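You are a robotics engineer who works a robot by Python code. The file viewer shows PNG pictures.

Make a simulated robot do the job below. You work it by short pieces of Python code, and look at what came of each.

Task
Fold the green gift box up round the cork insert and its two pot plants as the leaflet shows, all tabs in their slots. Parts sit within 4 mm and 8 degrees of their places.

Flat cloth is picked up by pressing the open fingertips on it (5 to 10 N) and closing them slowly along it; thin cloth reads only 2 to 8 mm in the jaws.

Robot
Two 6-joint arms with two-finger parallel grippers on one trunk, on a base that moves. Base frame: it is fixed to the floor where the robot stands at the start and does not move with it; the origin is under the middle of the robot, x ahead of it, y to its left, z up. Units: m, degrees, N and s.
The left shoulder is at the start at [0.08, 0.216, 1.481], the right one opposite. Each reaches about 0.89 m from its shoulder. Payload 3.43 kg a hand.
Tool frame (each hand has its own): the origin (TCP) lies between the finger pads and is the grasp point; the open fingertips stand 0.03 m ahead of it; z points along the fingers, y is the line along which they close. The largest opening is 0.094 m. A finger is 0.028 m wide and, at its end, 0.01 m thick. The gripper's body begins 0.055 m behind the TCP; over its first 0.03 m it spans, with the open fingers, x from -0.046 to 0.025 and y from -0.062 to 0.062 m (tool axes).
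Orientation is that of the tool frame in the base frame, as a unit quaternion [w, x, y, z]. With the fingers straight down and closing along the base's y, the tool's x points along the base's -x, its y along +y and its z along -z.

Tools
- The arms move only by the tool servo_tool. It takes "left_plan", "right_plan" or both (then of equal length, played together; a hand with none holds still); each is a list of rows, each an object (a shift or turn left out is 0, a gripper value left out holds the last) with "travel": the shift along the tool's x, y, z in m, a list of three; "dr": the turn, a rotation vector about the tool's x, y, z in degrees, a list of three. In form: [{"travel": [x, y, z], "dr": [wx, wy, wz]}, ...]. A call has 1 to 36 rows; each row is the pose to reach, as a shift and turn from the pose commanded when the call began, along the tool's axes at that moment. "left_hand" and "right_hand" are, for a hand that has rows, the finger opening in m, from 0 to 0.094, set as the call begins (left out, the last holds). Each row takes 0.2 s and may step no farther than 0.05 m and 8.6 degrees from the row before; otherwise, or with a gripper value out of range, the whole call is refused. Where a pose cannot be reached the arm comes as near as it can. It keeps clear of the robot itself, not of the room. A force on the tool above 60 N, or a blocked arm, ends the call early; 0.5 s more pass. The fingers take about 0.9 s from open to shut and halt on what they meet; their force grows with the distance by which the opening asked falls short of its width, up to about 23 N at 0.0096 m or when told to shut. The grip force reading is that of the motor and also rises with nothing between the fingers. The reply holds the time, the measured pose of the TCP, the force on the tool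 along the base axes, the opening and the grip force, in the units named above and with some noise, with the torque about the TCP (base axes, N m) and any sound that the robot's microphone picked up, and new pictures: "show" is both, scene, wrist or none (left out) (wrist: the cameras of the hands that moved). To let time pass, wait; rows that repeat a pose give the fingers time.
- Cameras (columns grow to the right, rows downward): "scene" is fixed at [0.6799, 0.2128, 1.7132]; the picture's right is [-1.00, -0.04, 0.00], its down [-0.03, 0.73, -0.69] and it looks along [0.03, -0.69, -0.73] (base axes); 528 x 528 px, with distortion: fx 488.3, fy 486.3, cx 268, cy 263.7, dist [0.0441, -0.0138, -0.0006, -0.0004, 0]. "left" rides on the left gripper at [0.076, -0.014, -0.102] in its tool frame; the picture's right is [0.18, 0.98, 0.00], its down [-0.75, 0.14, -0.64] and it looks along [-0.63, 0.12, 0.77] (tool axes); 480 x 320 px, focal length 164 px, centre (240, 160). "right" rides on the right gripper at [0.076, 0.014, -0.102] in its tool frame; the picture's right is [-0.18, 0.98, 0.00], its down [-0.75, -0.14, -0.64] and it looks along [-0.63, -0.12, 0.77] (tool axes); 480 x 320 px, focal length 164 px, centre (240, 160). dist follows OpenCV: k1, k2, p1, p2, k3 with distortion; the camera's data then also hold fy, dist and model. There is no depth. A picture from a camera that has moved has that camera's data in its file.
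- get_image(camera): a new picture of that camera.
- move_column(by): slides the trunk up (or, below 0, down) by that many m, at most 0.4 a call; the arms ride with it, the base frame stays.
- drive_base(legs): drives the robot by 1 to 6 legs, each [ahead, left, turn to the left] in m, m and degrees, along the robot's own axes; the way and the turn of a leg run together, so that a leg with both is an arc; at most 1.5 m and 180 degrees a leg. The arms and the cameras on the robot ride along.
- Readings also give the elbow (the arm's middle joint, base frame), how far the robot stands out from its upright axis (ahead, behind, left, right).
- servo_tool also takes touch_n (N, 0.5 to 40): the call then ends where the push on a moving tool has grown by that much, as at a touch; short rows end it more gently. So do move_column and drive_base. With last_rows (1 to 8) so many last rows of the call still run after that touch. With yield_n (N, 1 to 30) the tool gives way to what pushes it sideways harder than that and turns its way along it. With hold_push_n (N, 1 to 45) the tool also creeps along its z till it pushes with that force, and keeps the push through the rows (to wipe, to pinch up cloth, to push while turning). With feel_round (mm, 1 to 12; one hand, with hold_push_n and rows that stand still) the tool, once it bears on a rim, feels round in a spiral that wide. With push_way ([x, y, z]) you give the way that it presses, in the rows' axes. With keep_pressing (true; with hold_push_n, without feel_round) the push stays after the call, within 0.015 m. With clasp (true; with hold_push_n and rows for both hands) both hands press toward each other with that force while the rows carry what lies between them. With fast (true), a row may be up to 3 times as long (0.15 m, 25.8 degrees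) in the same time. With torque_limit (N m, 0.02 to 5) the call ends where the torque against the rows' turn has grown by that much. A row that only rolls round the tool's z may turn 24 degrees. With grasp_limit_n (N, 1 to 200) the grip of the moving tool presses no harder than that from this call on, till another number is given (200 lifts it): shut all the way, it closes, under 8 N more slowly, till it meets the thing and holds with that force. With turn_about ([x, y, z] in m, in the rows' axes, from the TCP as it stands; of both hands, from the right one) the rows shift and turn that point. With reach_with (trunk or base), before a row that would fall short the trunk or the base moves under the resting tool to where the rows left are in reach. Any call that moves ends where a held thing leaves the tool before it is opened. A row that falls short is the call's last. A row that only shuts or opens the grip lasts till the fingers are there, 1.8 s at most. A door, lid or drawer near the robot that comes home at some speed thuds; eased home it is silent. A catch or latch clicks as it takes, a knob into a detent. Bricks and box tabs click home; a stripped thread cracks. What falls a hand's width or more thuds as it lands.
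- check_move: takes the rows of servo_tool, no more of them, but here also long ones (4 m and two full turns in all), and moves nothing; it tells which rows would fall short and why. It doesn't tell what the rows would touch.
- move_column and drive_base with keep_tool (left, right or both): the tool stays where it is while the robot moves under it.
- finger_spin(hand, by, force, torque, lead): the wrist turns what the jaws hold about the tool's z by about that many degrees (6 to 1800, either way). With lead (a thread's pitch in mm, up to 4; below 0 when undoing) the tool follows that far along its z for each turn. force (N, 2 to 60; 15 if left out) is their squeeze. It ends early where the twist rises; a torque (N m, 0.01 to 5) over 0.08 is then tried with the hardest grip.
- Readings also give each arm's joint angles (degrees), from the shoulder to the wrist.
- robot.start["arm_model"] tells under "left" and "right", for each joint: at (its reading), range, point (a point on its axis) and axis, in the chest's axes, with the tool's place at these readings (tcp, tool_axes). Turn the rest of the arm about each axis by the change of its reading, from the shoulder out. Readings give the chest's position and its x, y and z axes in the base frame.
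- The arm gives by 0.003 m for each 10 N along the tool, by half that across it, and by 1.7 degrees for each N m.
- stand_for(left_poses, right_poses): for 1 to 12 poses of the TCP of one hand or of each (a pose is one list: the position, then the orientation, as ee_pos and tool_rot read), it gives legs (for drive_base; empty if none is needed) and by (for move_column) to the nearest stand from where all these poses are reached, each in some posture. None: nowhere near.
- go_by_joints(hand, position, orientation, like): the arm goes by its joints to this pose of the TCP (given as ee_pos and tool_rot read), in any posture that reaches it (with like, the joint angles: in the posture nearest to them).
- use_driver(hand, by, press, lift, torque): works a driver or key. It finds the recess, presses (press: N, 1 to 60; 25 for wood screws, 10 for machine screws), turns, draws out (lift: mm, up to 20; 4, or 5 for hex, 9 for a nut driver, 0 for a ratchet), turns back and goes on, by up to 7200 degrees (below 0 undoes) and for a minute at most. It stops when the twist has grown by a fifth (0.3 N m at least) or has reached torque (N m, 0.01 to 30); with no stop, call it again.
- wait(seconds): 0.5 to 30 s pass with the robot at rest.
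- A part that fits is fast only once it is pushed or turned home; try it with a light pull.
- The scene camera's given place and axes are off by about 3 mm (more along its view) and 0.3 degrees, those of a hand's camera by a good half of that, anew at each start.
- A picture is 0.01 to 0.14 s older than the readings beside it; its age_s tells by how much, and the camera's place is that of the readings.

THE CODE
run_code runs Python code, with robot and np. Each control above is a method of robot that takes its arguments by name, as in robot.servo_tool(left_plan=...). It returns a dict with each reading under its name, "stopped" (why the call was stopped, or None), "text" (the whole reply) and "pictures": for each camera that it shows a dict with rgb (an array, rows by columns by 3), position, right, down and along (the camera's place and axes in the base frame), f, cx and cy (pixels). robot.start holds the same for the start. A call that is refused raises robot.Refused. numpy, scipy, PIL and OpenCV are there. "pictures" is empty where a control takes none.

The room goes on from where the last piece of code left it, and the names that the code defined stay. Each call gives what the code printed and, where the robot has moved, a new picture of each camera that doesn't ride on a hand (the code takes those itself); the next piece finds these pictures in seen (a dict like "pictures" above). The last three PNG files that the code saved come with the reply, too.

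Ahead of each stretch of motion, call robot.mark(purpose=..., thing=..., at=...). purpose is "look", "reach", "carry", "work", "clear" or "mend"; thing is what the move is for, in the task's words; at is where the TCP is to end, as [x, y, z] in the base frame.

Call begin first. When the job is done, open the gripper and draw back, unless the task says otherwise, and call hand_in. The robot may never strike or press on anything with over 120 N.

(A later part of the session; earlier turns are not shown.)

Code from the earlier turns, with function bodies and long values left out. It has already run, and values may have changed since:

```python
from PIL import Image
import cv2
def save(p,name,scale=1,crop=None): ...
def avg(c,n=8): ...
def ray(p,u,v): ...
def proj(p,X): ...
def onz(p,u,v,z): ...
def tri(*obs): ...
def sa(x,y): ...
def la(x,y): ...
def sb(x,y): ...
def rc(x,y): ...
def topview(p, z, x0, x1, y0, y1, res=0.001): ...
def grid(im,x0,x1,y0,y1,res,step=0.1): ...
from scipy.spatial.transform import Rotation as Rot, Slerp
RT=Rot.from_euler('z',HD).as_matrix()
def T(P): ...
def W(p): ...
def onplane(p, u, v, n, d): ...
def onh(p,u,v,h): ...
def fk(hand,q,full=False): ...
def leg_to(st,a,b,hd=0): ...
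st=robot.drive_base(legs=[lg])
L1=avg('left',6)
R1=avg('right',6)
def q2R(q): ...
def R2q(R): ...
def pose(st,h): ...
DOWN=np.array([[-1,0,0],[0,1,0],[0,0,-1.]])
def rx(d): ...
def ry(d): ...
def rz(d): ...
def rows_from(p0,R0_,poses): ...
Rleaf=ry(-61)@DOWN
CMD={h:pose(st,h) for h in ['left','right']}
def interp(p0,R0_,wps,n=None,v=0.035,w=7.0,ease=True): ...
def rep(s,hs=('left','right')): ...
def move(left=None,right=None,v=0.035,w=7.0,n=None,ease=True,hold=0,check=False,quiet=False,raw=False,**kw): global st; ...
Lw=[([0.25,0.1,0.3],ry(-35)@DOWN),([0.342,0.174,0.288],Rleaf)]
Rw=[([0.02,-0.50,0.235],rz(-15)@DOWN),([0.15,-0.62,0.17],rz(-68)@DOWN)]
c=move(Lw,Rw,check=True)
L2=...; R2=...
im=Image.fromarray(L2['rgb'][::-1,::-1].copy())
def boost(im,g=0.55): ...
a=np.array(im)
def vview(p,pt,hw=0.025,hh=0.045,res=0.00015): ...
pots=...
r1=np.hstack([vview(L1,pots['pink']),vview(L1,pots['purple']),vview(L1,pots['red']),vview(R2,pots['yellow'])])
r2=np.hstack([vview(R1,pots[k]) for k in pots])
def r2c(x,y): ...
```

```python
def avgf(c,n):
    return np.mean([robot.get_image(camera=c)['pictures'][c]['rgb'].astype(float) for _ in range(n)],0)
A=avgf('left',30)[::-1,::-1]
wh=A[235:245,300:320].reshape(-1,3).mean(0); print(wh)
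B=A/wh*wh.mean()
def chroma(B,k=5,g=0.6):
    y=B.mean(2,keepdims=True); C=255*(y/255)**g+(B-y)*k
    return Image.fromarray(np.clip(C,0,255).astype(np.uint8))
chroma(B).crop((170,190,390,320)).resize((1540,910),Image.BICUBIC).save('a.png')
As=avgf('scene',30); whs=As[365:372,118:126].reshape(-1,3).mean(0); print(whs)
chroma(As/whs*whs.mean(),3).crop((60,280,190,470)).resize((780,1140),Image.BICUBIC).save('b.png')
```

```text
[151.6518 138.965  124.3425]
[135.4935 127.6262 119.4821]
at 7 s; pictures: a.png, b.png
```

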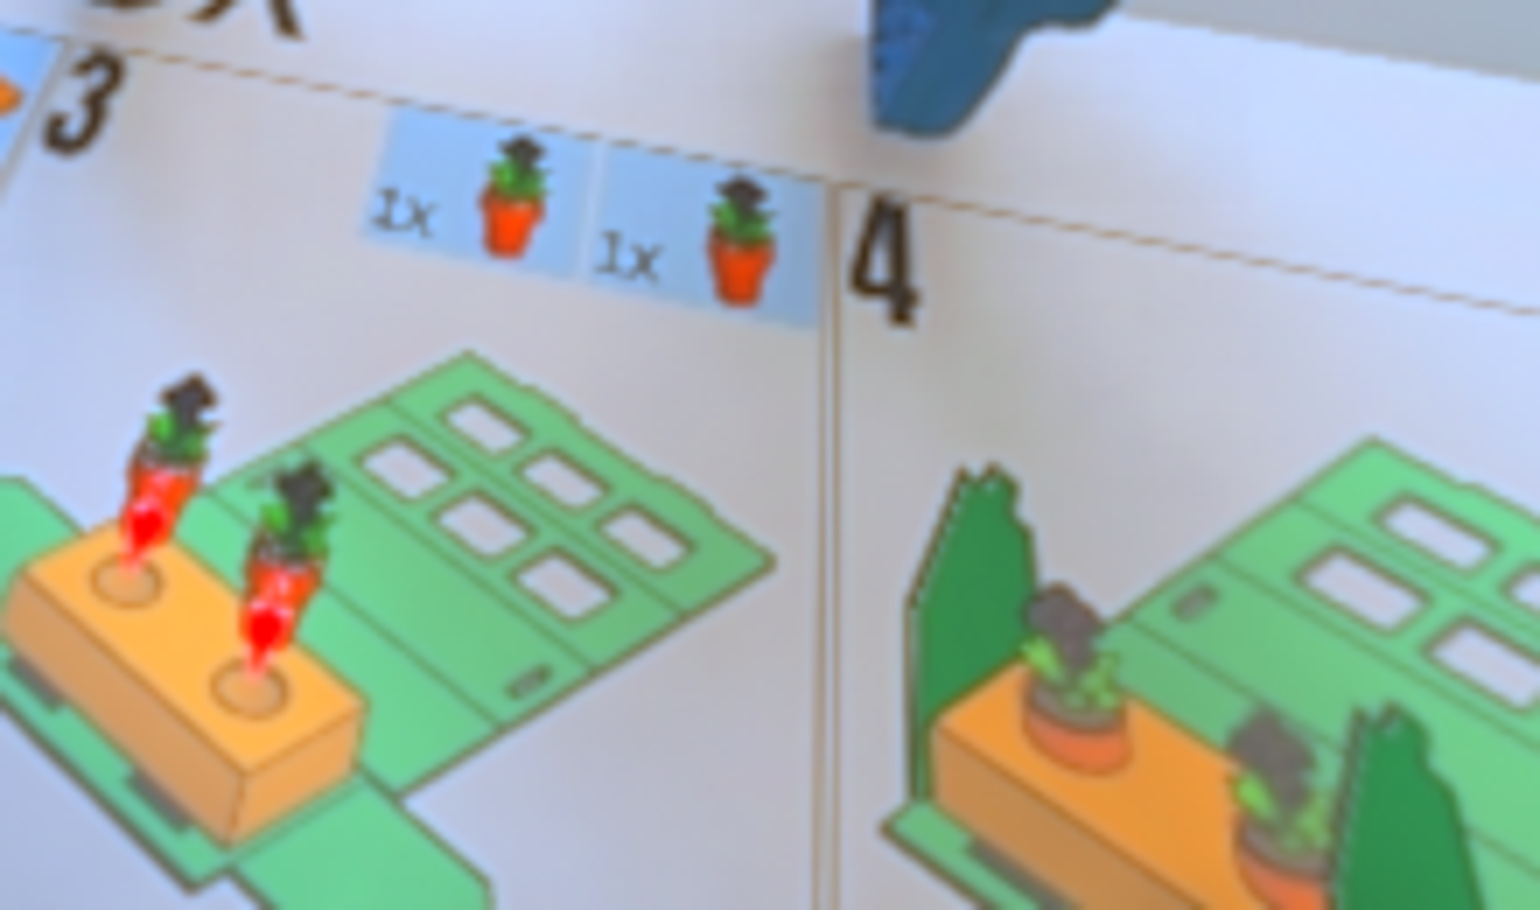

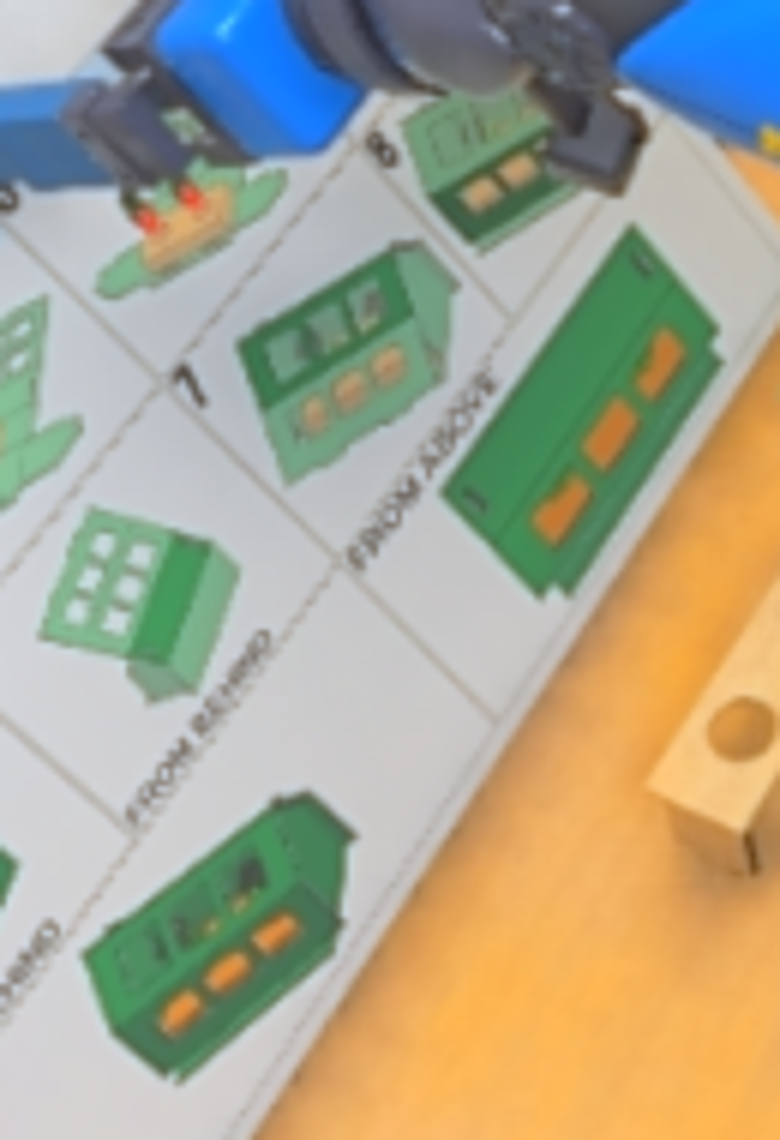

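```python
def crop(p,u,v,r=14,k=12):
    im=Image.fromarray(p['rgb']).crop((u-r,v-r,u+r,v+r)).resize((2*r*k,2*r*k),Image.BICUBIC); return np.array(im)
def sheet(items,name,r=14,k=12,cols=4):
    ims=[crop(p,u,v,r,k) for p,u,v in items]
    while len(ims)%cols: ims.append(np.zeros_like(ims[0]))
    Image.fromarray(np.vstack([np.hstack(ims[i:i+cols]) for i in range(0,len(ims),cols)])).save(name)
def P25(p,x,y): return (p,x/2.5-.5,y/2.5-.5)
for nm,o in dict(tablecorner=[P25(R1,33,214),P25(R2,251,419)],leafc=[P25(R1,568,451),P25(R2,756,15),P25(L1,20,132)],
   redfl=[P25(R1,445,298),P25(R2,248,8)],yel=[P25(R1,359,311),P25(R2,279,181)],pur=[P25(R1,392,359),P25(R2,381,198)],
   boxfar=[P25(R1,1008,402),P25(L1,597,254)],leafl=[P25(R1,984,404),P25(L1,567,242)],leafg=[P25(R1,1094,405),P25(L1,679,290)],
   purple=[P25(R1,708,418),P25(L1,150,80)],yellow=[P25(R1,268,458),P25(R2,513,455)],hole=[P25(R1,477,425),P25(R2,577,164)]).items():
    X,e=tri(*o); print(nm,T(X),e)
save(R1,'a.png',10,(175,140,300,195))
```

```text
tablecorner [-0.108  -0.8307  0.0198] [0.0001, 0.0001]
leafc [ 0.2036 -0.5137  0.0158] [0.0008, 0.0009, 0.001]
redfl [-0.0061 -0.5552  0.0492] [0.0004, 0.0004]
yel [-0.0097 -0.619   0.0539] [0.0002, 0.0002]
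pur [ 0.0361 -0.6188  0.0502] [0.0006, 0.0006]
boxfar [ 0.2187 -0.0593  0.0088] [0.0022, 0.0022]
leafl [ 0.2109 -0.0885  0.0148] [0.0022, 0.0022]
leafg [0.2382 0.0274 0.0098] [0.002, 0.002]
purple [ 0.1438 -0.3678  0.0542] [0.0007, 0.0007]
yellow [ 0.1151 -0.7883  0.0597] [0.0002, 0.0002]
hole [ 0.1311 -0.5867  0.0354] [0.0006, 0.0006]
at 7 s; pictures: a.png
```

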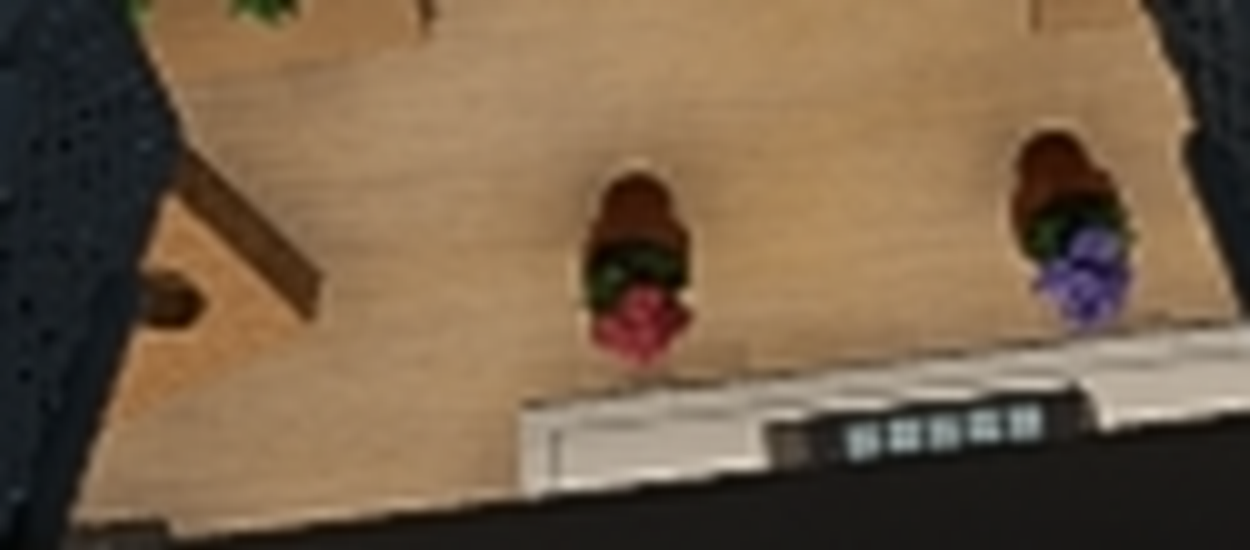

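```python
cs=np.array([onh(*r2c(*x),0.035) for x in [(573,111),(178,198),(362,920),(660,876)]]); print(cs)
cc=cs.mean(0); ax=(cs[2]+cs[3]-cs[0]-cs[1])/2; yawc=np.degrees(np.arctan2(ax[1],ax[0])); print(cc,np.linalg.norm(ax),yawc,np.linalg.norm(cs[0]-cs[1]),np.linalg.norm(cs[2]-cs[3]))
robot.mark(purpose='reach',thing='cork insert',at=W([cc[0],cc[1],0.048]).tolist())
move([([0.284,0.135,0.29],Rleaf)],[([cc[0],cc[1],0.175],rz(yawc)@DOWN)],right_hand=0.075)
def column(by,keep=None):
    global st
    z0=st['chest position'][2]
    st=robot.move_column(by=by,**({'keep_tool':keep} if keep else {}))
    for h in ['left','right']:
        if keep not in (h,'both'): CMD[h]=(CMD[h][0]+[0,0,by],CMD[h][1])
    rep(st)
column(-0.09)
L3=avg('left',20); R3=avg('right',6)
boost(Image.fromarray(L3['rgb'][::-1,::-1]).crop((120,170,440,320)).resize((1600,750),Image.LANCZOS),0.7).save('l.png'); save(R3,'r.png',2.5)
```

```text
[[ 0.1473 -0.553   0.035 ]
 [ 0.0972 -0.5728  0.035 ]
 [ 0.1369 -0.676   0.035 ]
 [ 0.188  -0.6568  0.035 ]]
[ 0.1423 -0.6147  0.035 ] 0.11103053888061014 -68.78006662977509 0.0539309610542314 0.05461016125618581
left p [0.2838 0.1376 0.2906] err [-0.1651  2.6409  0.6   ] rot err 0.3 F [-1.  -0.2 -0.8] gap 0.0942 grip 0.1 q [-4.4, 8.3, 0.0, 96.6, -5.4, -43.9, 6.0]
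right p [ 0.1417 -0.6122  0.1785] err [-0.6541  2.4525  3.5   ] rot err 0.7 F [-0.7  0.2  0.2] gap 0.0748 grip 0.1 q [38.7, 35.8, 0.0, 53.6, 0.1, -88.9, 29.9]
t 8.4 stopped None chest [-0.381  -0.0481  0.6966] {"left joints allow a turn about the tool's z of": [170.0, -160.0], "right joints allow a turn about the tool's z of": [140.0, -200.0]}
left p [0.2835 0.1382 0.2017] err [-0.4597  3.1731  1.7   ] rot err 0.3 F [-0.3  0.3  0.8] gap 0.0942 grip 0.0 q [-4.4, 8.3, 0.0, 96.7, -5.3, -43.9, 6.0]
right p [ 0.1411 -0.6131  0.0882] err [-1.2079  1.6198  3.2   ] rot err 0.7 F [0.1 0.5 0. ] gap 0.0748 grip 0.1 q [38.6, 35.9, 0.0, 53.3, 0.1, -88.8, 29.9]
t 10.1 stopped None chest [-0.3796 -0.0487  0.6055] {}
at 10 s; pictures: scene, l.png, r.png
```

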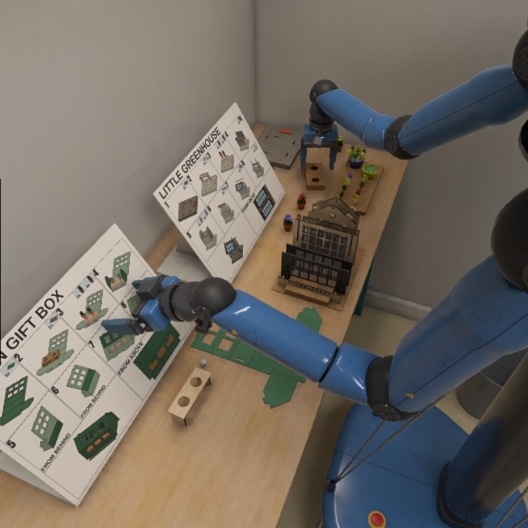

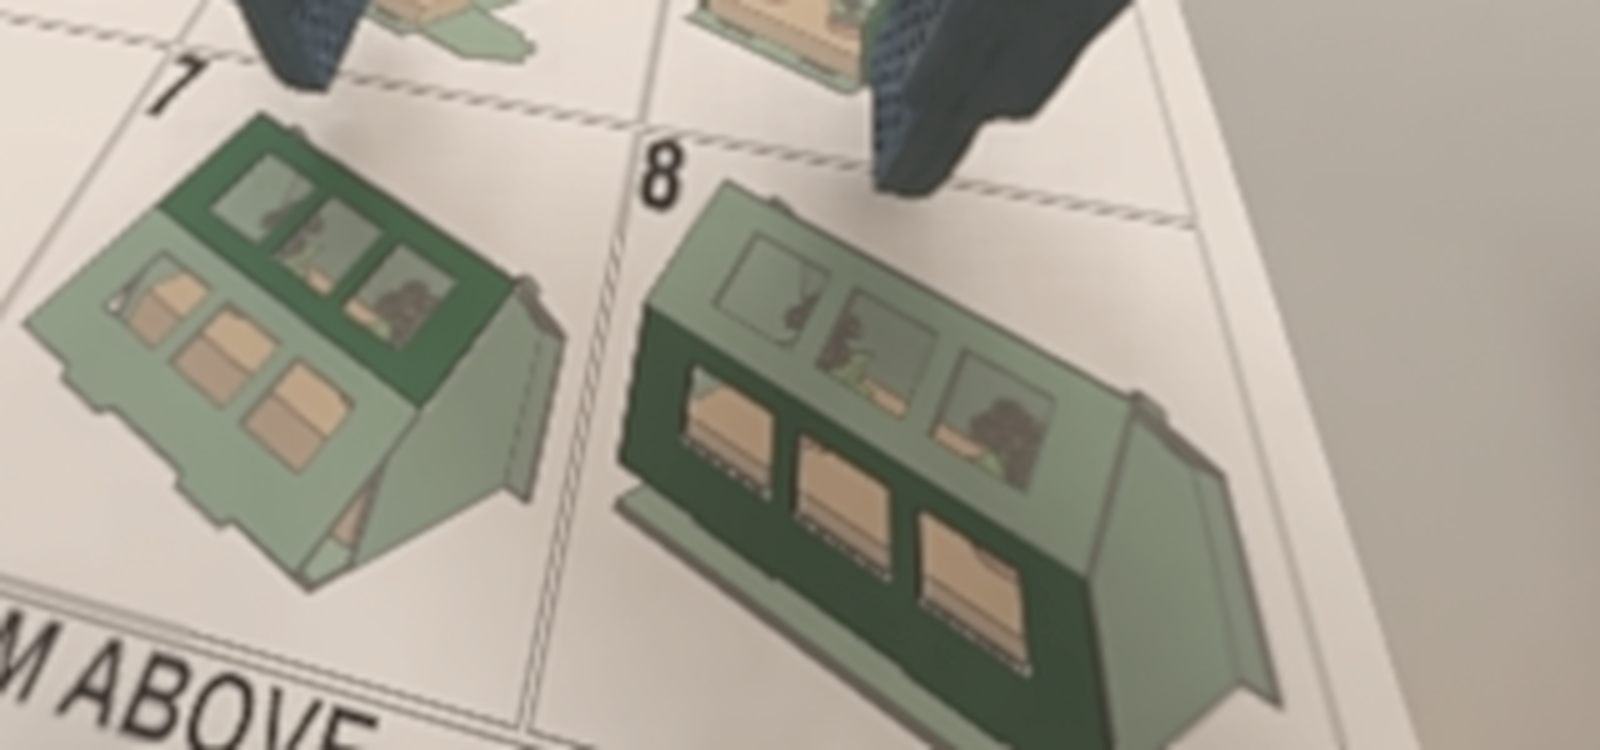

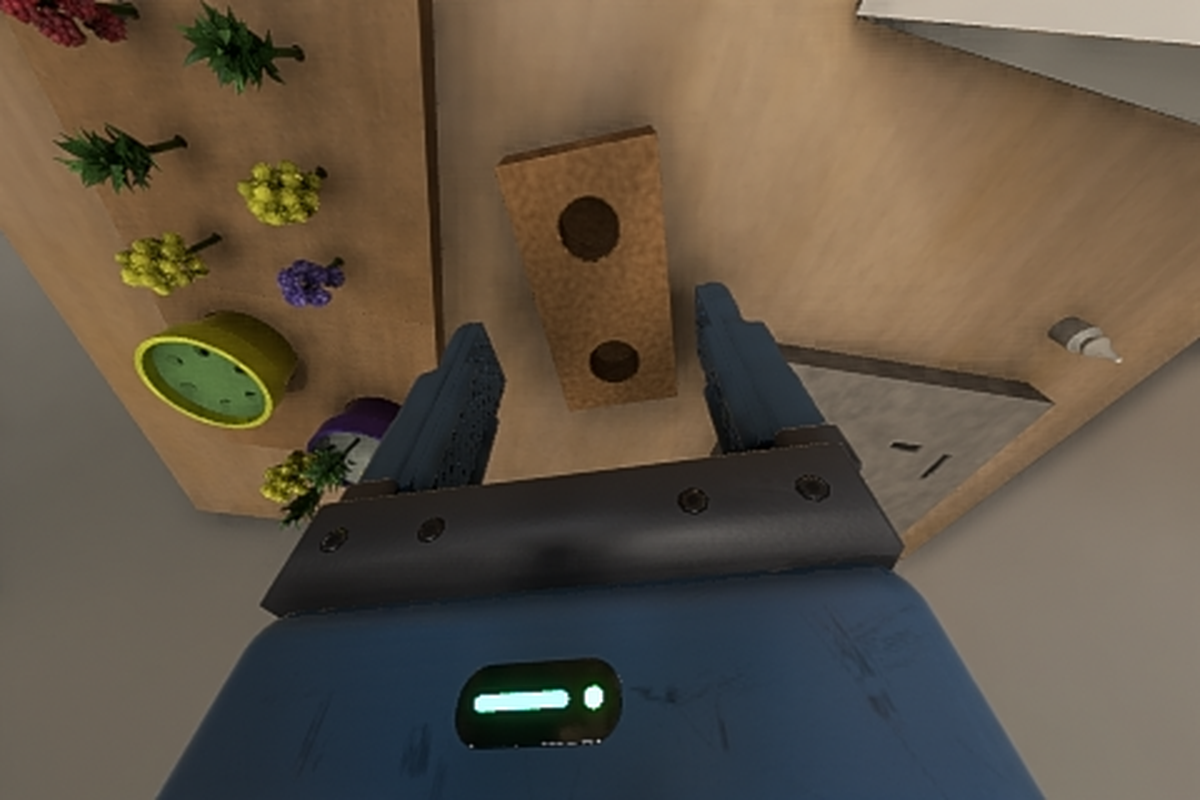

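```python
A=L3['rgb'][::-1,::-1].astype(float); wh=A[285:295,240:255].reshape(-1,3).mean(0)
chroma(A/wh*wh.mean(),6).crop((150,190,350,290)).resize((1600,800),Image.BICUBIC).save('a.png')
save(R3,'b.png',8,(185,40,285,175))
def sync(h,k=1.0):
    p,R=pose(st,h); p0,R0_=CMD[h]
    CMD[h]=(p0+k*(p-p0),R0_@Rot.from_rotvec(k*Rot.from_matrix(R0_.T@R).as_rotvec()).as_matrix())
for h in CMD: 
    print(np.degrees(Rot.from_matrix(CMD[h][1].T@pose(st,h)[1]).as_rotvec()))
# camera mount from the averaged picture pose
for h,P_ in (('left',L3),('right',R3)):
    p,R=pose(st,h); print(R.T@(T(P_['position'])-p),R.T@RT.T@P_['right'],R.T@RT.T@P_['down'],R.T@RT.T@P_['along'])
print(np.array([robot.get_image(camera='right')['pictures']['right']['position'] for _ in range(5)]))
```

```text
[ 0.0312 -0.2689 -0.1119]
[-0.3216 -0.1669 -0.5489]
[ 0.0764 -0.0141 -0.1028] [ 0.1845  0.9829 -0.001 ] [-0.7531  0.1406 -0.6426] [-0.6316  0.1193  0.7661]
[ 0.0758  0.0126 -0.1025] [-0.1859  0.9826 -0.0001] [-0.7526 -0.1423 -0.6429] [-0.6318 -0.1194  0.766 ]
[[ 0.5774 -0.9385  0.9755]
 [ 0.5774 -0.9385  0.9755]
 [ 0.5774 -0.9385  0.9755]
 [ 0.5774 -0.9385  0.9755]
 [ 0.5774 -0.9385  0.9755]]
at 10 s; pictures: a.png, b.png
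```

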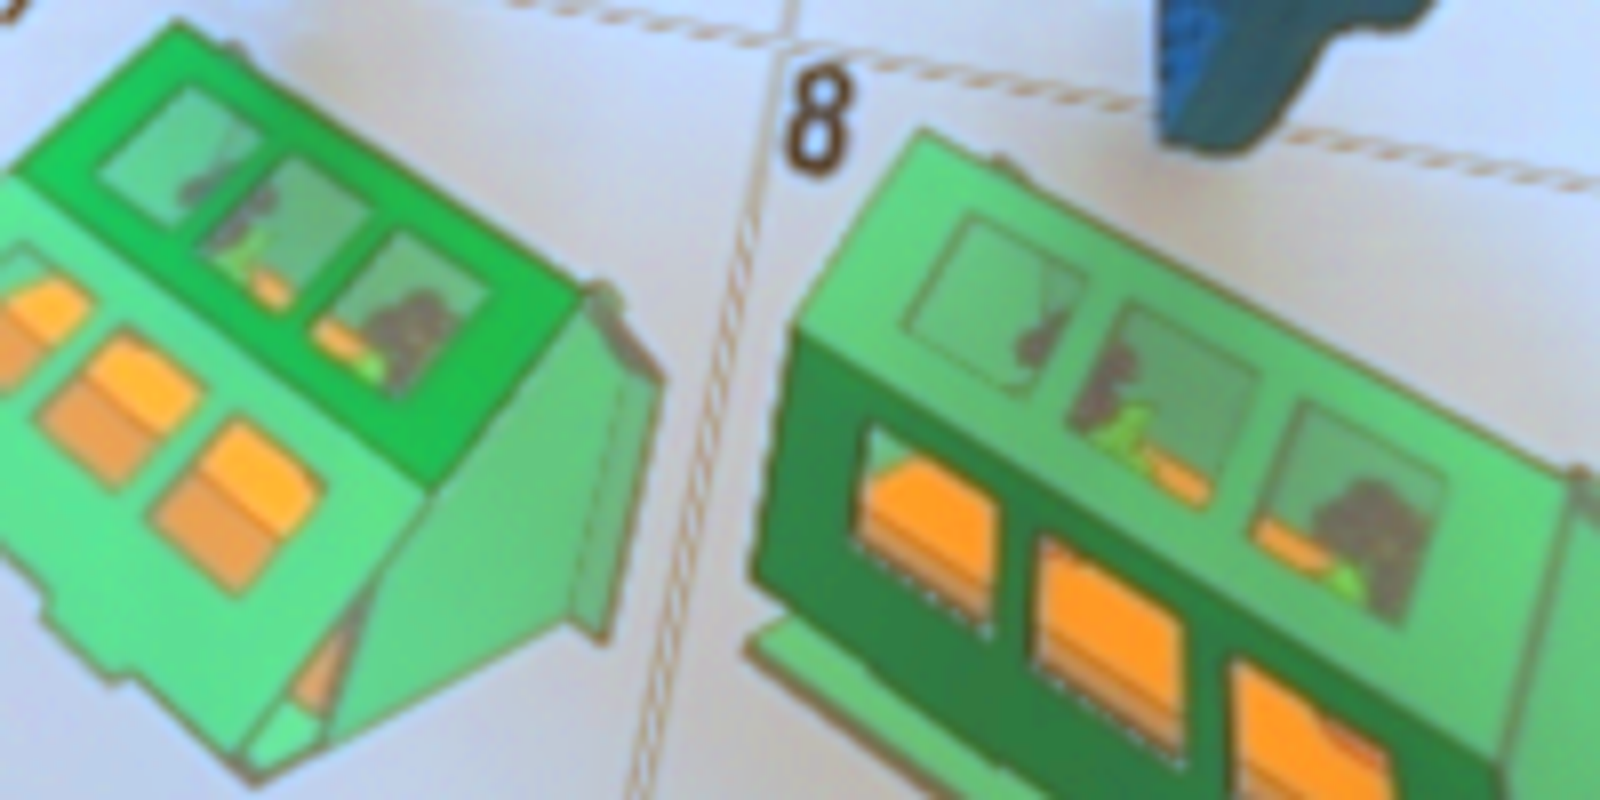

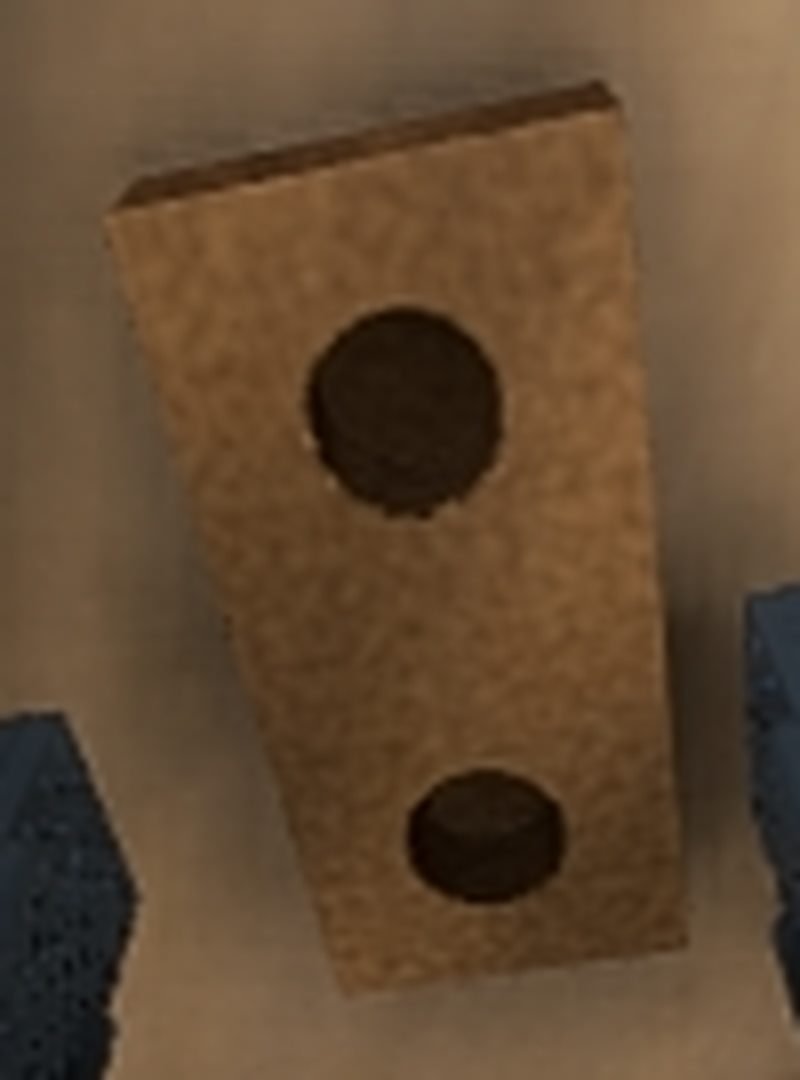

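```python
A3=avgf('left',60)[::-1,::-1]
wh=A3[285:295,240:255].reshape(-1,3).mean(0); print(wh)
B3=A3/wh*wh.mean()
def tile(B,x,y,r=12,k=20,gain=10,ref=None):
    c=B[y-r:y+r,x-r:x+r]
    if ref is not None: c=c/ref*np.mean(ref)
    yy=c.mean(2,keepdims=True); C=(yy-40)*4+40+(c-yy)*gain
    return cv2.resize(np.clip(C,0,255).astype(np.uint8),None,fx=k,fy=k,interpolation=cv2.INTER_NEAREST)
ref=B3[232:234,228:230].reshape(-1,3).mean(0); print('edge',ref)
t1=np.hstack([tile(B3,285,237,ref=ref),tile(B3,322,257,ref=ref),tile(B3,228,232,ref=ref)])
t2=np.hstack([tile(B3,178,217,ref=ref),tile(B3,201,232,ref=ref),tile(B3,349,250,ref=ref)])
Image.fromarray(np.vstack([t1,t2])).save('a.png')
C=B3/ref*ref.mean()
for nm,(x0,x1,y0,y1) in dict(L8=(284,293,232,244),R8=(315,329,250,266)).items():
    print(nm)
    for y in range(y0,y1): print(' '.join('%3d(%3d,%3d)'%(C[y,x,1],round(C[y,x,0]-C[y,x,1]),round(C[y,x,2]-C[y,x,1])) for x in range(x0,x1)))
```

```text
[168.6419 153.8261 138.8013]
edge [80.7112 79.2058 76.4113]
L8
 90(-16, -8)  89(-16, -8)  89(-15, -8)  81(-12, -6)  63( -6, -5)  58( -4, -4)  69( -6, -3)  77( -9, -3)  79(-11, -5)
 89(-16, -9)  90(-16, -8)  87(-14, -7)  73( -9, -5)  59( -4, -3)  57( -2, -2)  58( -3, -3)  66( -6, -3)  76( -9, -4)
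 90(-16, -8)  90(-15, -7)  83(-12, -5)  64( -6, -4)  55( -2, -2)  53(  0,  0)  52(  0, -1)  57( -3, -3)  72( -7, -3)
 90(-16, -8)  88(-14, -6)  73( -9, -5)  57( -4, -3)  50(  0, -1)  51(  1,  0)  56(  0,  0)  58( -2, -2)  68( -6, -3)
 90(-15, -7)  84(-12, -5)  64( -6, -4)  53( -2, -2)  52(  0,  0)  50(  0,  0)  52(  0, -1)  61( -3, -2)  69( -6, -3)
 88(-14, -6)  73( -9, -4)  57( -4, -2)  50( -1, -1)  50( -1,  0)  57( -2, -1)  58( -3, -2)  61( -5, -3)  70( -8, -4)
 85(-12, -5)  65( -6, -4)  55( -2, -1)  51(  0,  0)  53( -1, -1)  68( -4,  0)  78( -7, -1)  78( -9, -3)  79(-10, -4)
 73( -9, -5)  59( -3, -3)  55(  0,  0)  50(  1,  0)  51(  0, -1)  60( -3, -2)  74( -8, -3)  78(-10, -5)  77(-10, -6)
 65( -6, -4)  56( -1, -2)  55(  1,  0)  51(  1,  0)  56(  0,  0)  57( -3, -4)  64( -7, -8)  70(-10,-10)  68(-10,-11)
 61( -4, -3)  60( -1,  0)  54(  1,  0)  51(  1, -1)  54( -1, -3)  56( -4, -7)  75( -9,-10)  88(-12,-12)  86(-13,-12)
 52( -3, -4)  52( -1, -2)  52( -1, -3)  55( -2, -4)  55( -3, -7)  64( -7,-10)  81(-11,-13)  87(-13,-15)  81(-12,-14)
 56( -6, -5)  51( -4, -5)  58( -5, -6)  66( -6, -8)  71( -8,-11)  85(-11,-12)  86(-12,-15)  81(-12,-15)  76(-11,-13)
R8
 88(-12, -6)  90(-12, -5)  88(-11, -4)  77( -8, -4)  65( -5, -3)  60( -4, -3)  61( -4, -3)  65( -5, -4)  74( -7, -4)  86(-10, -4)  93(-12, -5)  96(-14, -6)  96(-14, -6)  96(-14, -6)
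 88(-11, -5)  87(-11, -4)  83( -9, -3)  69( -5, -3)  60( -3, -2)  56( -2, -1)  56( -1, -1)  58( -2, -2)  64( -4, -3)  75( -7, -4)  88(-10, -4)  94(-13, -5)  95(-14, -6)  96(-14, -6)
 80( -9, -4)  73( -7, -3)  67( -5, -2)  62( -3, -2)  58( -1, -1)  56( -1,  0)  57( -1,  0)  58( -1, -1)  60( -2, -2)  66( -4, -3)  76( -7, -4)  89(-10, -4)  94(-12, -5)  94(-13, -5)
 66( -5, -3)  59( -3, -2)  57( -2, -2)  59( -1,  0)  59(  0,  0)  58(  0,  0)  58(  0,  0)  58(  0, -1)  59( -1, -1)  61( -2, -2)  63( -3, -4)  74( -6, -4)  85( -9, -4)  89(-11, -5)
 57( -2, -2)  57( -1, -1)  56( -1, -1)  56(  0,  0)  57(  0,  0)  58(  0,  0)  61(  0,  0)  60(  0, -1)  59(  0, -1)  59(  0, -1)  60( -1, -3)  68( -3, -3)  75( -5, -4)  78( -8, -5)
 57( -1, -2)  57( -1, -1)  58(  0,  0)  57(  0,  0)  56(  0,  0)  58(  0, -1)  60(  0, -1)  58(  0, -1)  59(  0, -1)  58(  0, -1)  60(  0, -2)  63( -1, -3)  66( -3, -4)  71( -6, -5)
 57( -1, -2)  57(  0, -1)  59(  0, -1)  60( -1,  0)  59(  0,  0)  59(  0, -1)  61( -1, -1)  59(  0, -1)  58(  0, -2)  57(  0, -2)  59(  0, -1)  60( -1, -2)  63( -2, -3)  71( -6, -5)
 58(  1, -4)  57(  0, -2)  58(  0, -1)  61( -1, -1)  59( -1, -1)  57(  0, -1)  58(  0, -2)  62( -1, -2)  65( -1, -2)  63(  0, -2)  60(  0, -1)  59( -1, -2)  61( -3, -3)  73( -8, -5)
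 67(  3, -6)  61(  1, -4)  58( -1, -3)  58( -1, -2)  59( -1, -1)  57( -1, -2)  59( -1, -2)  63( -1, -3)  68( -1, -2)  64( -1, -2)  59(  0, -2)  60( -1, -2)  64( -4, -4)  78(-10, -5)
 90(  4, -7)  77(  0, -6)  67( -2, -6)  58( -3, -5)  56( -2, -4)  59( -1, -3)  61( -1, -2)  62( -1, -2)  64( -1, -2)  63( -1, -2)  61( -1, -2)  65( -2, -3)  72( -6, -4)  87(-11, -6)
 98(  3, -8)  87( -1,-10)  79( -6,-10)  70( -6,-10)  61( -5, -8)  66( -4, -4)  61( -2, -3)  57( -1, -2)  58(  0, -2)  58(  0, -2)  61( -1, -2)  64( -3, -4)  73( -7, -5)  92(-13, -6)
 78(  0,-12)  83( -5,-14)  95(-11,-14)  95(-12,-13)  76( -9,-11)  70( -6, -7)  64( -4, -3)  58( -1, -2)  57( -1, -1)  59( -1, -2)  62( -2, -2)  66( -4, -4)  79( -9, -6)  95(-15, -7)
 77( -7,-12)  87(-10,-14)  98(-14,-16) 101(-15,-16)  85(-12,-14)  71( -7, -9)  63( -4, -4)  59( -2, -2)  58( -1, -1)  60( -1, -1)  63( -2, -3)  67( -6, -5)  86(-11, -6)  98(-16, -7)
 84(-13,-11)  78(-12,-14)  88(-14,-16)  97(-15,-16)  92(-13,-13)  74( -8,-10)  60( -4, -5)  58( -2, -2)  59( -1, -1)  60( -1, -2)  63( -3, -3)  73( -7, -5)  90(-13, -6)  99(-17, -8)
 91(-15, -9)  86(-15,-11)  82(-14,-13)  84(-14,-14)  88(-13,-12)  76( -9, -8)  59( -4, -5)  56( -2, -2)  58( -1, -1)  60( -2, -2)  62( -4, -4)  78( -9, -5)  93(-14, -7) 100(-17, -8)
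 92(-16, -9)  92(-16, -9)  90(-15,-10)  86(-14,-11)  83(-13,-10)  74( -9, -8)  60( -5, -5)  55( -2, -3)  59( -2, -2)  62( -3, -2)  67( -6, -4)  83(-11, -5)  97(-16, -7) 100(-18, -9)
at 10 s; pictures: a.png
```

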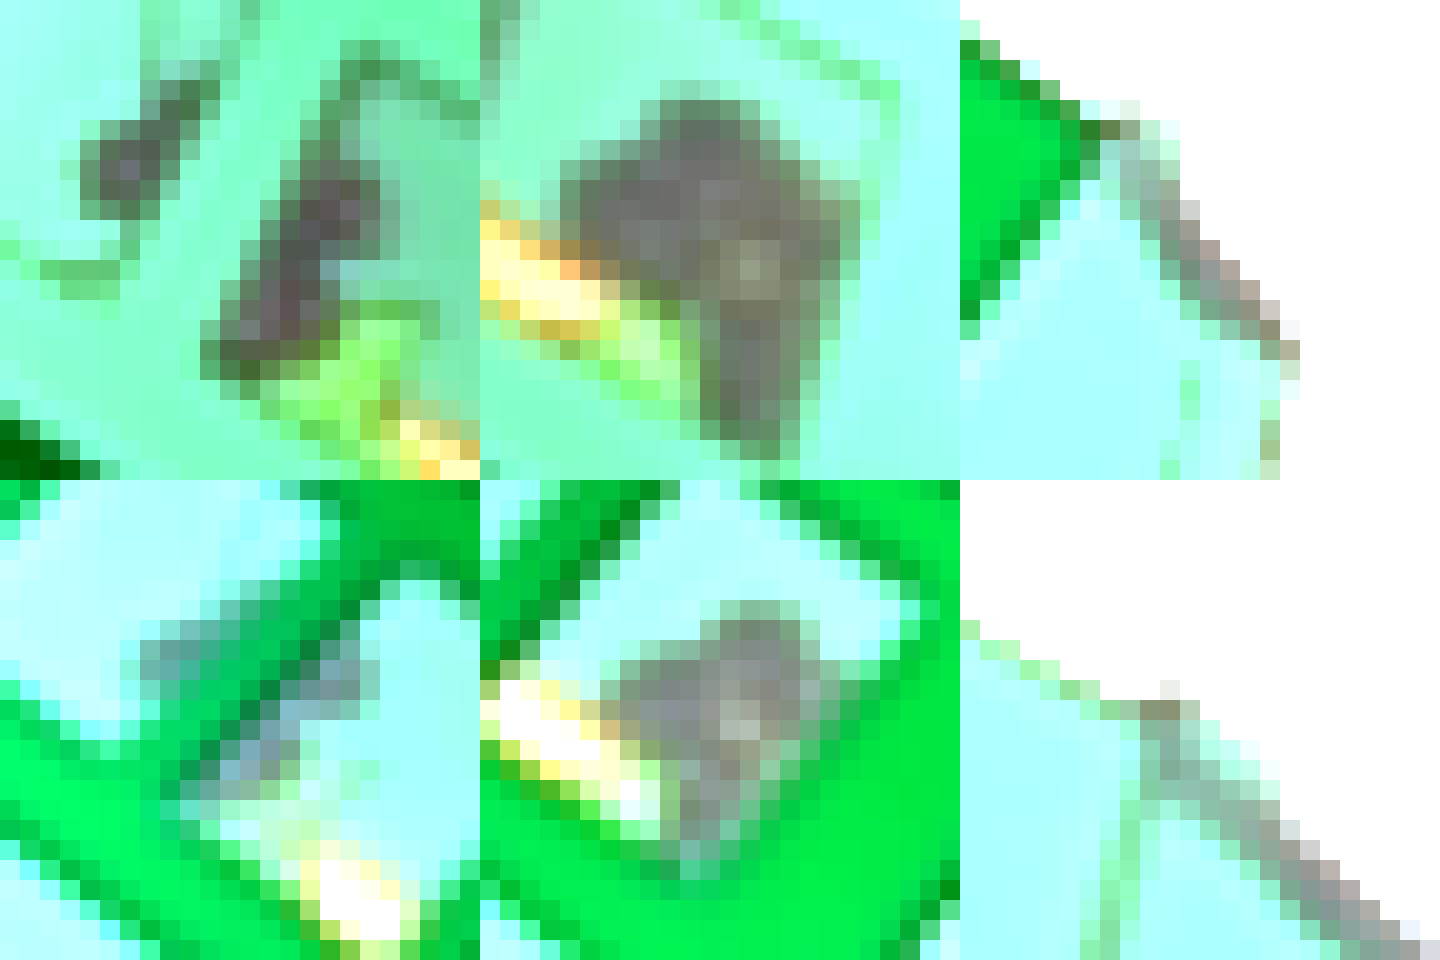

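```python
A2=L2['rgb'][::-1,::-1].astype(float)
for nm,(x,y),(wx,wy) in [('ic L',(245,212),(245,200)),('ic R',(276,218),(276,205)),('s3 L',(197,248),(185,240)),('s3 R',(213,260),(212,240)),('s4 L',(321,279),(328,258)),('s4 R',(351,297),(340,255))]:
    wh=A2[wy-2:wy+3,wx-2:wx+3].reshape(-1,3).mean(0); C=A2/wh*wh.mean(); print(nm,wh)
    for yy in range(y-3,y+5): print(' '.join('%3d(%3d,%3d)'%(C[yy,xx,1],round(C[yy,xx,0]-C[yy,xx,1]),round(C[yy,xx,2]-C[yy,xx,1])) for xx in range(x-4,x+5)))
```

```text
ic L [206.   190.24 174.64]
170( -8,  8) 164( -8,  8) 118( -5,  4)  93( -3,  2) 104( -4,  2) 145( -6,  4) 161( -6,  7) 164( -7,  6) 161( -6,  5)
111( -5,  3)  82( -3,  2)  48(  0,  0)  28(  2, -2)  42(  0, -1)  88( -3,  1) 134( -6,  5) 166( -8,  8) 169( -7,  7)
105( -4,  3)  43( -1, -2)  29(  1, -2)  33(  0, -1)  30(  1, -2)  36(  1, -1)  83( -2,  2) 145( -7,  5) 164( -8,  7)
145( -9,  3)  79( -6, -3)  37( -3, -5)  35( -1, -2)  34(  0, -1)  52(  0,  0) 105( -4,  4) 150( -7,  7) 163( -7,  8)
 94(-10, -9)  70(-11,-12)  47( -7,-11)  36( -3, -6)  37( -2, -3)  88( -5,  1) 155( -9,  7) 164( -9,  8) 163( -7,  8)
 62(-11,-18)  68(-14,-19)  48(-11,-15)  37( -6,-10)  37( -5, -8)  60( -6, -6) 101( -7, -1) 127( -7,  3) 156( -7,  6)
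 63(-10,-19)  73(-15,-20)  49(-11,-16)  39( -9,-13)  47( -8,-11)  56( -9,-11)  95( -8, -5) 155( -9,  5) 165( -8,  7)
 53( -5,-16)  54(-10,-18)  44(-10,-16)  46( -9,-14)  52(-10,-14)  64(-10,-13) 107( -9, -5) 159(-10,  4) 165( -8,  7)
ic R [174.64 160.48 146.04]
149( -8,  7) 137( -7,  8)  97( -3,  4)  67( -2,  1)  76( -2,  2) 103( -4,  4) 135( -6,  6) 141( -6,  5) 134( -5,  5)
 98( -4,  3)  67( -2,  1)  39(  0, -2)  24(  2, -2)  26(  1, -2)  46(  0,  1)  92( -3,  4) 135( -6,  7) 144( -7,  7)
100( -5,  3)  45( -1, -1)  26(  1, -2)  28(  1,  0)  27(  1, -1)  23(  2, -1)  38(  1, -2)  88( -3,  3) 136( -7,  7)
141(-10,  5)  85( -6,  0)  37( -2, -4)  30( -1, -2)  29(  0,  0)  30(  1,  0)  50(  0,  1)  94( -3,  4) 139( -7,  6)
 88( -8, -5)  70(-10, -9)  43( -7,-11)  30( -3, -6)  28( -1, -2)  42( -1,  0)  91( -5,  4) 133( -7,  7) 139( -7,  6)
 57( -7,-11)  60(-11,-15)  51(-11,-14)  33( -6, -9)  28( -2, -5)  32( -2, -3)  56( -4, -2)  81( -5, -1)  99( -4,  2)
 67( -6, -9)  55(-10,-14)  54(-12,-14)  36( -7,-10)  31( -5, -9)  35( -6, -9)  40( -5, -8)  70( -6, -4) 118( -7,  3)
 44(  1, -7)  43( -4,-11)  43( -7,-11)  36( -8,-12)  39( -8,-10)  47( -9,-12)  54( -9,-11)  90( -9, -5) 131( -9,  3)
s3 L [199.24 185.2  171.84]
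126(  1, -1)  85(  1, -2)  55(  3, -2)  34(  3, -3)  30(  3, -2)  30(  3, -3)  60(  3, -3) 129(  0, -2) 183(  0,  1)
 70(  3, -4)  27(  4, -4)  31(  2, -1)  36(  1,  0)  38(  2,  1)  35(  2, -1)  30(  4, -3)  82(  3, -3) 159(  0, -2)
 78(  0, -5)  35(  1, -4)  35(  0, -1)  37(  1,  1)  36(  1,  1)  33(  2, -2)  28(  5, -4)  73(  4, -4) 154(  0, -1)
123( -7, -6)  55( -3, -5)  35( -1, -3)  37(  1,  0)  35(  1, -2)  57(  2, -1) 102(  0, -1) 134(  0, -1) 187( -1,  1)
 96(-13,-16)  56( -9,-12)  38( -3, -6)  40( -1, -2)  38(  1, -2)  95( -1,  0) 177( -4,  4) 191( -3,  2) 193( -1,  1)
 85(-18,-24)  59(-13,-18)  40( -6, -9)  39( -2, -3)  35( -2, -5)  59( -2, -6) 104( -3, -5) 116(  1, -5) 149(  2, -2)
 80(-19,-23)  57(-13,-17)  41( -8,-10)  40( -6, -7)  41( -5, -8)  43( -4,-11)  62( -2,-10) 113(  0, -5) 175( -1, -1)
 64(-13,-17)  51(-11,-14)  43( -9,-11)  50( -9,-11)  57(-10,-13)  62( -8,-14) 108( -5, -9) 175( -3,  0) 195( -1,  0)
s3 R [190.68 175.4  160.04]
 76( -6, -7)  65( -5, -6)  67( -5, -6)  49( -3, -5)  32( -2, -5)  28(  0, -5)  51( -4, -5)  87( -9, -6)  91(-11, -9)
 60( -4, -5)  36( -1, -5)  35( -1, -3)  33(  0, -2)  32(  0, -2)  33(  0, -3)  38( -2, -5)  59( -6, -6)  83( -9, -7)
 60( -5, -6)  30( -2, -5)  31( -1, -1)  33(  0, -1)  37(  0, -2)  40( -1, -3)  37( -1, -4)  35( -4, -8)  69( -9, -9)
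 84(-10, -7)  45( -5, -5)  33( -2, -3)  34(  0, -1)  38(  0, -2)  35(  0, -2)  32( -2, -5)  28( -3, -7)  62(-10,-10)
104(-16,-12)  67( -9, -9)  38( -3, -5)  35( -1, -3)  34(  0, -1)  32( -1, -2)  43( -4, -5)  68( -8, -7)  88(-14,-11)
 87(-19,-20)  67(-14,-16)  42( -6, -9)  40( -2, -4)  36( -1, -2)  36( -3, -4)  68( -7, -4) 115(-14, -5) 121(-17,-10)
 81(-21,-26)  71(-18,-22)  45( -9,-13)  36( -3, -4)  34( -2, -2)  34( -4, -5)  51( -8, -9)  85(-14,-11)  91(-15,-13)
 70(-18,-24)  68(-17,-20)  45( -9,-12)  35( -5, -6)  35( -5, -5)  36( -6, -9)  46(-10,-13)  64(-13,-16)  84(-15,-16)
s4 L [164.88 151.32 136.6 ]
 49( -3, -3)  53(  0, -1)  58(  1,  0)  56(  1, -1)  53(  2,  0)  53(  2, -1)  52(  3, -2)  62(  3, -3)  92(  2, -2)
 54( -3, -3)  57(  0,  0)  56(  1,  1)  53(  2,  0)  53(  2,  0)  55(  2, -1)  56(  2, -2)  54(  3, -2)  53(  4, -4)
 54( -4, -3)  56(  0, -1)  54(  1,  0)  52(  2,  0)  53(  2,  0)  55(  2, -1)  57(  2,  0)  57(  2,  0)  52(  3, -2)
 48( -5, -6)  52( -3, -4)  54( -1, -2)  53(  1, -1)  53(  1, -1)  56(  3,  1)  55(  3, -1)  53(  2, -1)  53(  1, -2)
 46( -8,-10)  49( -5, -9)  51( -2, -7)  53(  0, -3)  52(  1, -1)  53(  2, -1)  53(  1, -1)  51(  2, -1)  53(  0, -3)
 56(-10,-15)  74(-10,-13)  64( -6,-11)  56( -2, -6)  54(  0, -3)  55(  2, -1)  54(  2, -1)  54(  1, -2)  60( -2, -3)
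 83(-13,-19)  89(-13,-19)  87(-10,-15)  64( -5,-11)  56( -1, -6)  62(  0, -2)  57(  2, -2)  54(  1, -2)  59( -1, -3)
 97(-12,-18) 103(-14,-21) 100(-13,-19)  77( -8,-14)  57( -3, -8)  58(  1, -2)  54(  2, -1)  53(  1, -2)  54( -1, -4)
s4 R [176.76 162.24 147.24]
 62( -2, -5)  60(  0, -4)  60(  0, -3)  60(  0, -3)  60(  0, -3)  59(  0, -3)  67( -3, -4)  76( -5, -5)  84( -8, -7)
 56(  0, -3)  58(  1, -2)  59(  1, -2)  60(  0, -1)  60(  0, -3)  59(  1, -3)  60( -1, -4)  64( -3, -4)  73( -5, -6)
 57(  1, -3)  57(  1, -2)  57(  1, -2)  59(  1, -2)  61(  0, -2)  61(  0, -2)  62( -1, -2)  63( -1, -3)  64( -3, -5)
 58(  2, -3)  58(  2, -2)  56(  2, -1)  58(  1, -2)  61(  0, -2)  61(  0, -2)  60(  0, -3)  60(  0, -3)  61( -1, -4)
 59(  4, -5)  57(  2, -4)  56(  1, -3)  57(  1, -2)  60(  0, -1)  61(  0, -1)  58(  1, -3)  57(  1, -2)  58(  0, -3)
 72(  4, -8)  61(  0, -7)  56(  0, -4)  55(  0, -3)  58(  0, -2)  59(  1, -2)  58(  1, -2)  57(  0, -3)  59( -1, -3)
 83(  0,-12)  78( -3,-11)  66( -3, -9)  59( -2, -6)  59( -1, -4)  60(  0, -3)  60(  0, -3)  60(  0, -3)  65( -2, -3)
 80( -4,-17)  91( -8,-16)  81( -8,-14)  66( -5,-10)  60( -2, -6)  63( -1, -3)  62(  1, -2)  62( -1, -3)  65( -2, -4)
at 10 s; pictures: none, as the robot has not moved
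```

```python
def planeview(p,o,ex,ey,w,h,res):
    g=np.arange(0,w,res); hh=np.arange(0,h,res); G,Hh=np.meshgrid(g,hh)
    Q=W(np.array(o)+G.reshape(-1,1)*np.array(ex)+Hh.reshape(-1,1)*np.array(ey))
    uv=proj(p,Q).reshape(len(hh),len(g),2).astype(np.float32)
    uv[((Q-p['position'])@p['along']).reshape(len(hh),len(g))<0.005]=-10
    return cv2.remap(p['rgb'],uv[...,0],uv[...,1],cv2.INTER_CUBIC)
sift=cv2.SIFT_create(contrastThreshold=0.02)
def feats(p,k=3):
    g=cv2.resize(cv2.cvtColor(p['rgb'],cv2.COLOR_RGB2GRAY),None,fx=k,fy=k,interpolation=cv2.INTER_CUBIC)
    kp,d=sift.detectAndCompute(g,None); return (np.array([x.pt for x in kp])+.5)/k-.5,d
def match3d(p,q,tol=0.0012):
    k1,d1=feats(p);k2,d2=feats(q); out=[]
    for m,n in cv2.BFMatcher().knnMatch(d1,d2,k=2):
        if m.distance<0.8*n.distance and np.linalg.norm(k1[m.queryIdx]-k2[m.trainIdx])>3:
            X,e=tri((p,*k1[m.queryIdx]),(q,*k2[m.trainIdx]))
            if e[0]<tol: out.append(T(X))
    return np.array(out)
X=match3d(L2,L3); NL=np.array([0.874,0,-0.486]); print(np.c_[X,X@NL])
print(np.array([0.2382,0.0274,0.0098])@NL)
def r3c(x,y): return (R3,185+x/8-.5,40+y/8-.5)
for a_,b_ in [((573,111),(621,107)),((178,198),(104,213)),((362,920),(343,999)),((660,876),(690,945)),((412,367),(404,412)),((482,760),(487,836)),((568,100),(601,80)),((186,186),(135,178))]:
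    Y,e=tri(r2c(*a_),r3c(*b_)); print(T(Y),e,onh(*r3c(*b_),0.035))
Image.fromarray(L3['rgb'][::-1,::-1]).resize((1440,960),Image.LANCZOS).save('l.png')
save(seen['scene'],'a.png',7,(90,260,250,360))
```

```text
[[ 0.2225  0.1527  0.2657  0.0653]
 [ 0.2229  0.153   0.2659  0.0655]
 [ 0.3377  0.1472  0.2151  0.1906]
 [ 0.3426  0.1551  0.2225  0.1913]
 [ 0.3344  0.1562  0.2081  0.1912]
 [-0.1664  0.1321  0.2367 -0.2605]
 [ 0.3415  0.1826  0.2167  0.1932]
 [ 0.3349  0.1832  0.2072  0.192 ]
 [ 0.3375  0.1875  0.2128  0.1915]
 [ 0.3433  0.1983  0.2251  0.1907]
 [ 0.3587  0.3199  0.2443  0.1948]
 [ 0.3437  0.2952  0.2178  0.1946]
 [ 0.3409  0.2899  0.2118  0.195 ]
 [ 0.3413  0.2948  0.2129  0.1948]
 [ 0.3778  0.3674  0.2716  0.1982]
 [ 0.3732  0.3657  0.2654  0.1972]
 [ 0.3766  0.3732  0.2719  0.197 ]
 [ 0.3766  0.3732  0.2719  0.197 ]
 [ 0.3816  0.3862  0.2785  0.1981]
 [ 0.3305  0.2866  0.1945  0.1943]
 [ 0.3599  0.3493  0.244   0.196 ]
 [ 0.3599  0.3493  0.244   0.196 ]
 [ 0.36    0.3491  0.2402  0.1979]
 [ 0.3737  0.3835  0.2656  0.1976]
 [ 0.3812  0.4067  0.2837  0.1953]
 [ 0.3783  0.41    0.2718  0.1985]
 [ 0.3783  0.41    0.2718  0.1985]
 [ 0.3467  0.3451  0.2206  0.1958]
 [ 0.3721  0.4138  0.2633  0.1972]
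 [ 0.3698  0.4201  0.263   0.1954]
 [ 0.3684  0.4237  0.2525  0.1993]]
0.203424
[ 0.1478 -0.5538  0.0236] [0.0003, 0.0003] [ 0.146 -0.553  0.035]
[ 0.0963 -0.5726  0.0348] [0.0008, 0.0008] [ 0.0956 -0.5723  0.035 ]
[ 0.1363 -0.6759  0.0354] [0.0006, 0.0006] [ 0.1358 -0.6764  0.035 ]
[ 0.189  -0.6597  0.0293] [0.0003, 0.0003] [ 0.1865 -0.6555  0.035 ]
[ 0.1307 -0.5878  0.0288] [0.0007, 0.0007] [ 0.1298 -0.5861  0.035 ]
[ 0.1524 -0.6431  0.0325] [0.0004, 0.0004] [ 0.1516 -0.6416  0.035 ]
[ 0.1481 -0.5538 -0.0002] [0.0004, 0.0004] [ 0.1435 -0.5512  0.035 ]
[ 0.0926 -0.5757 -0.0019] [0.0001, 0.0001] [ 0.0986 -0.5685  0.035 ]
at 10 s; pictures: l.png, a.png
```

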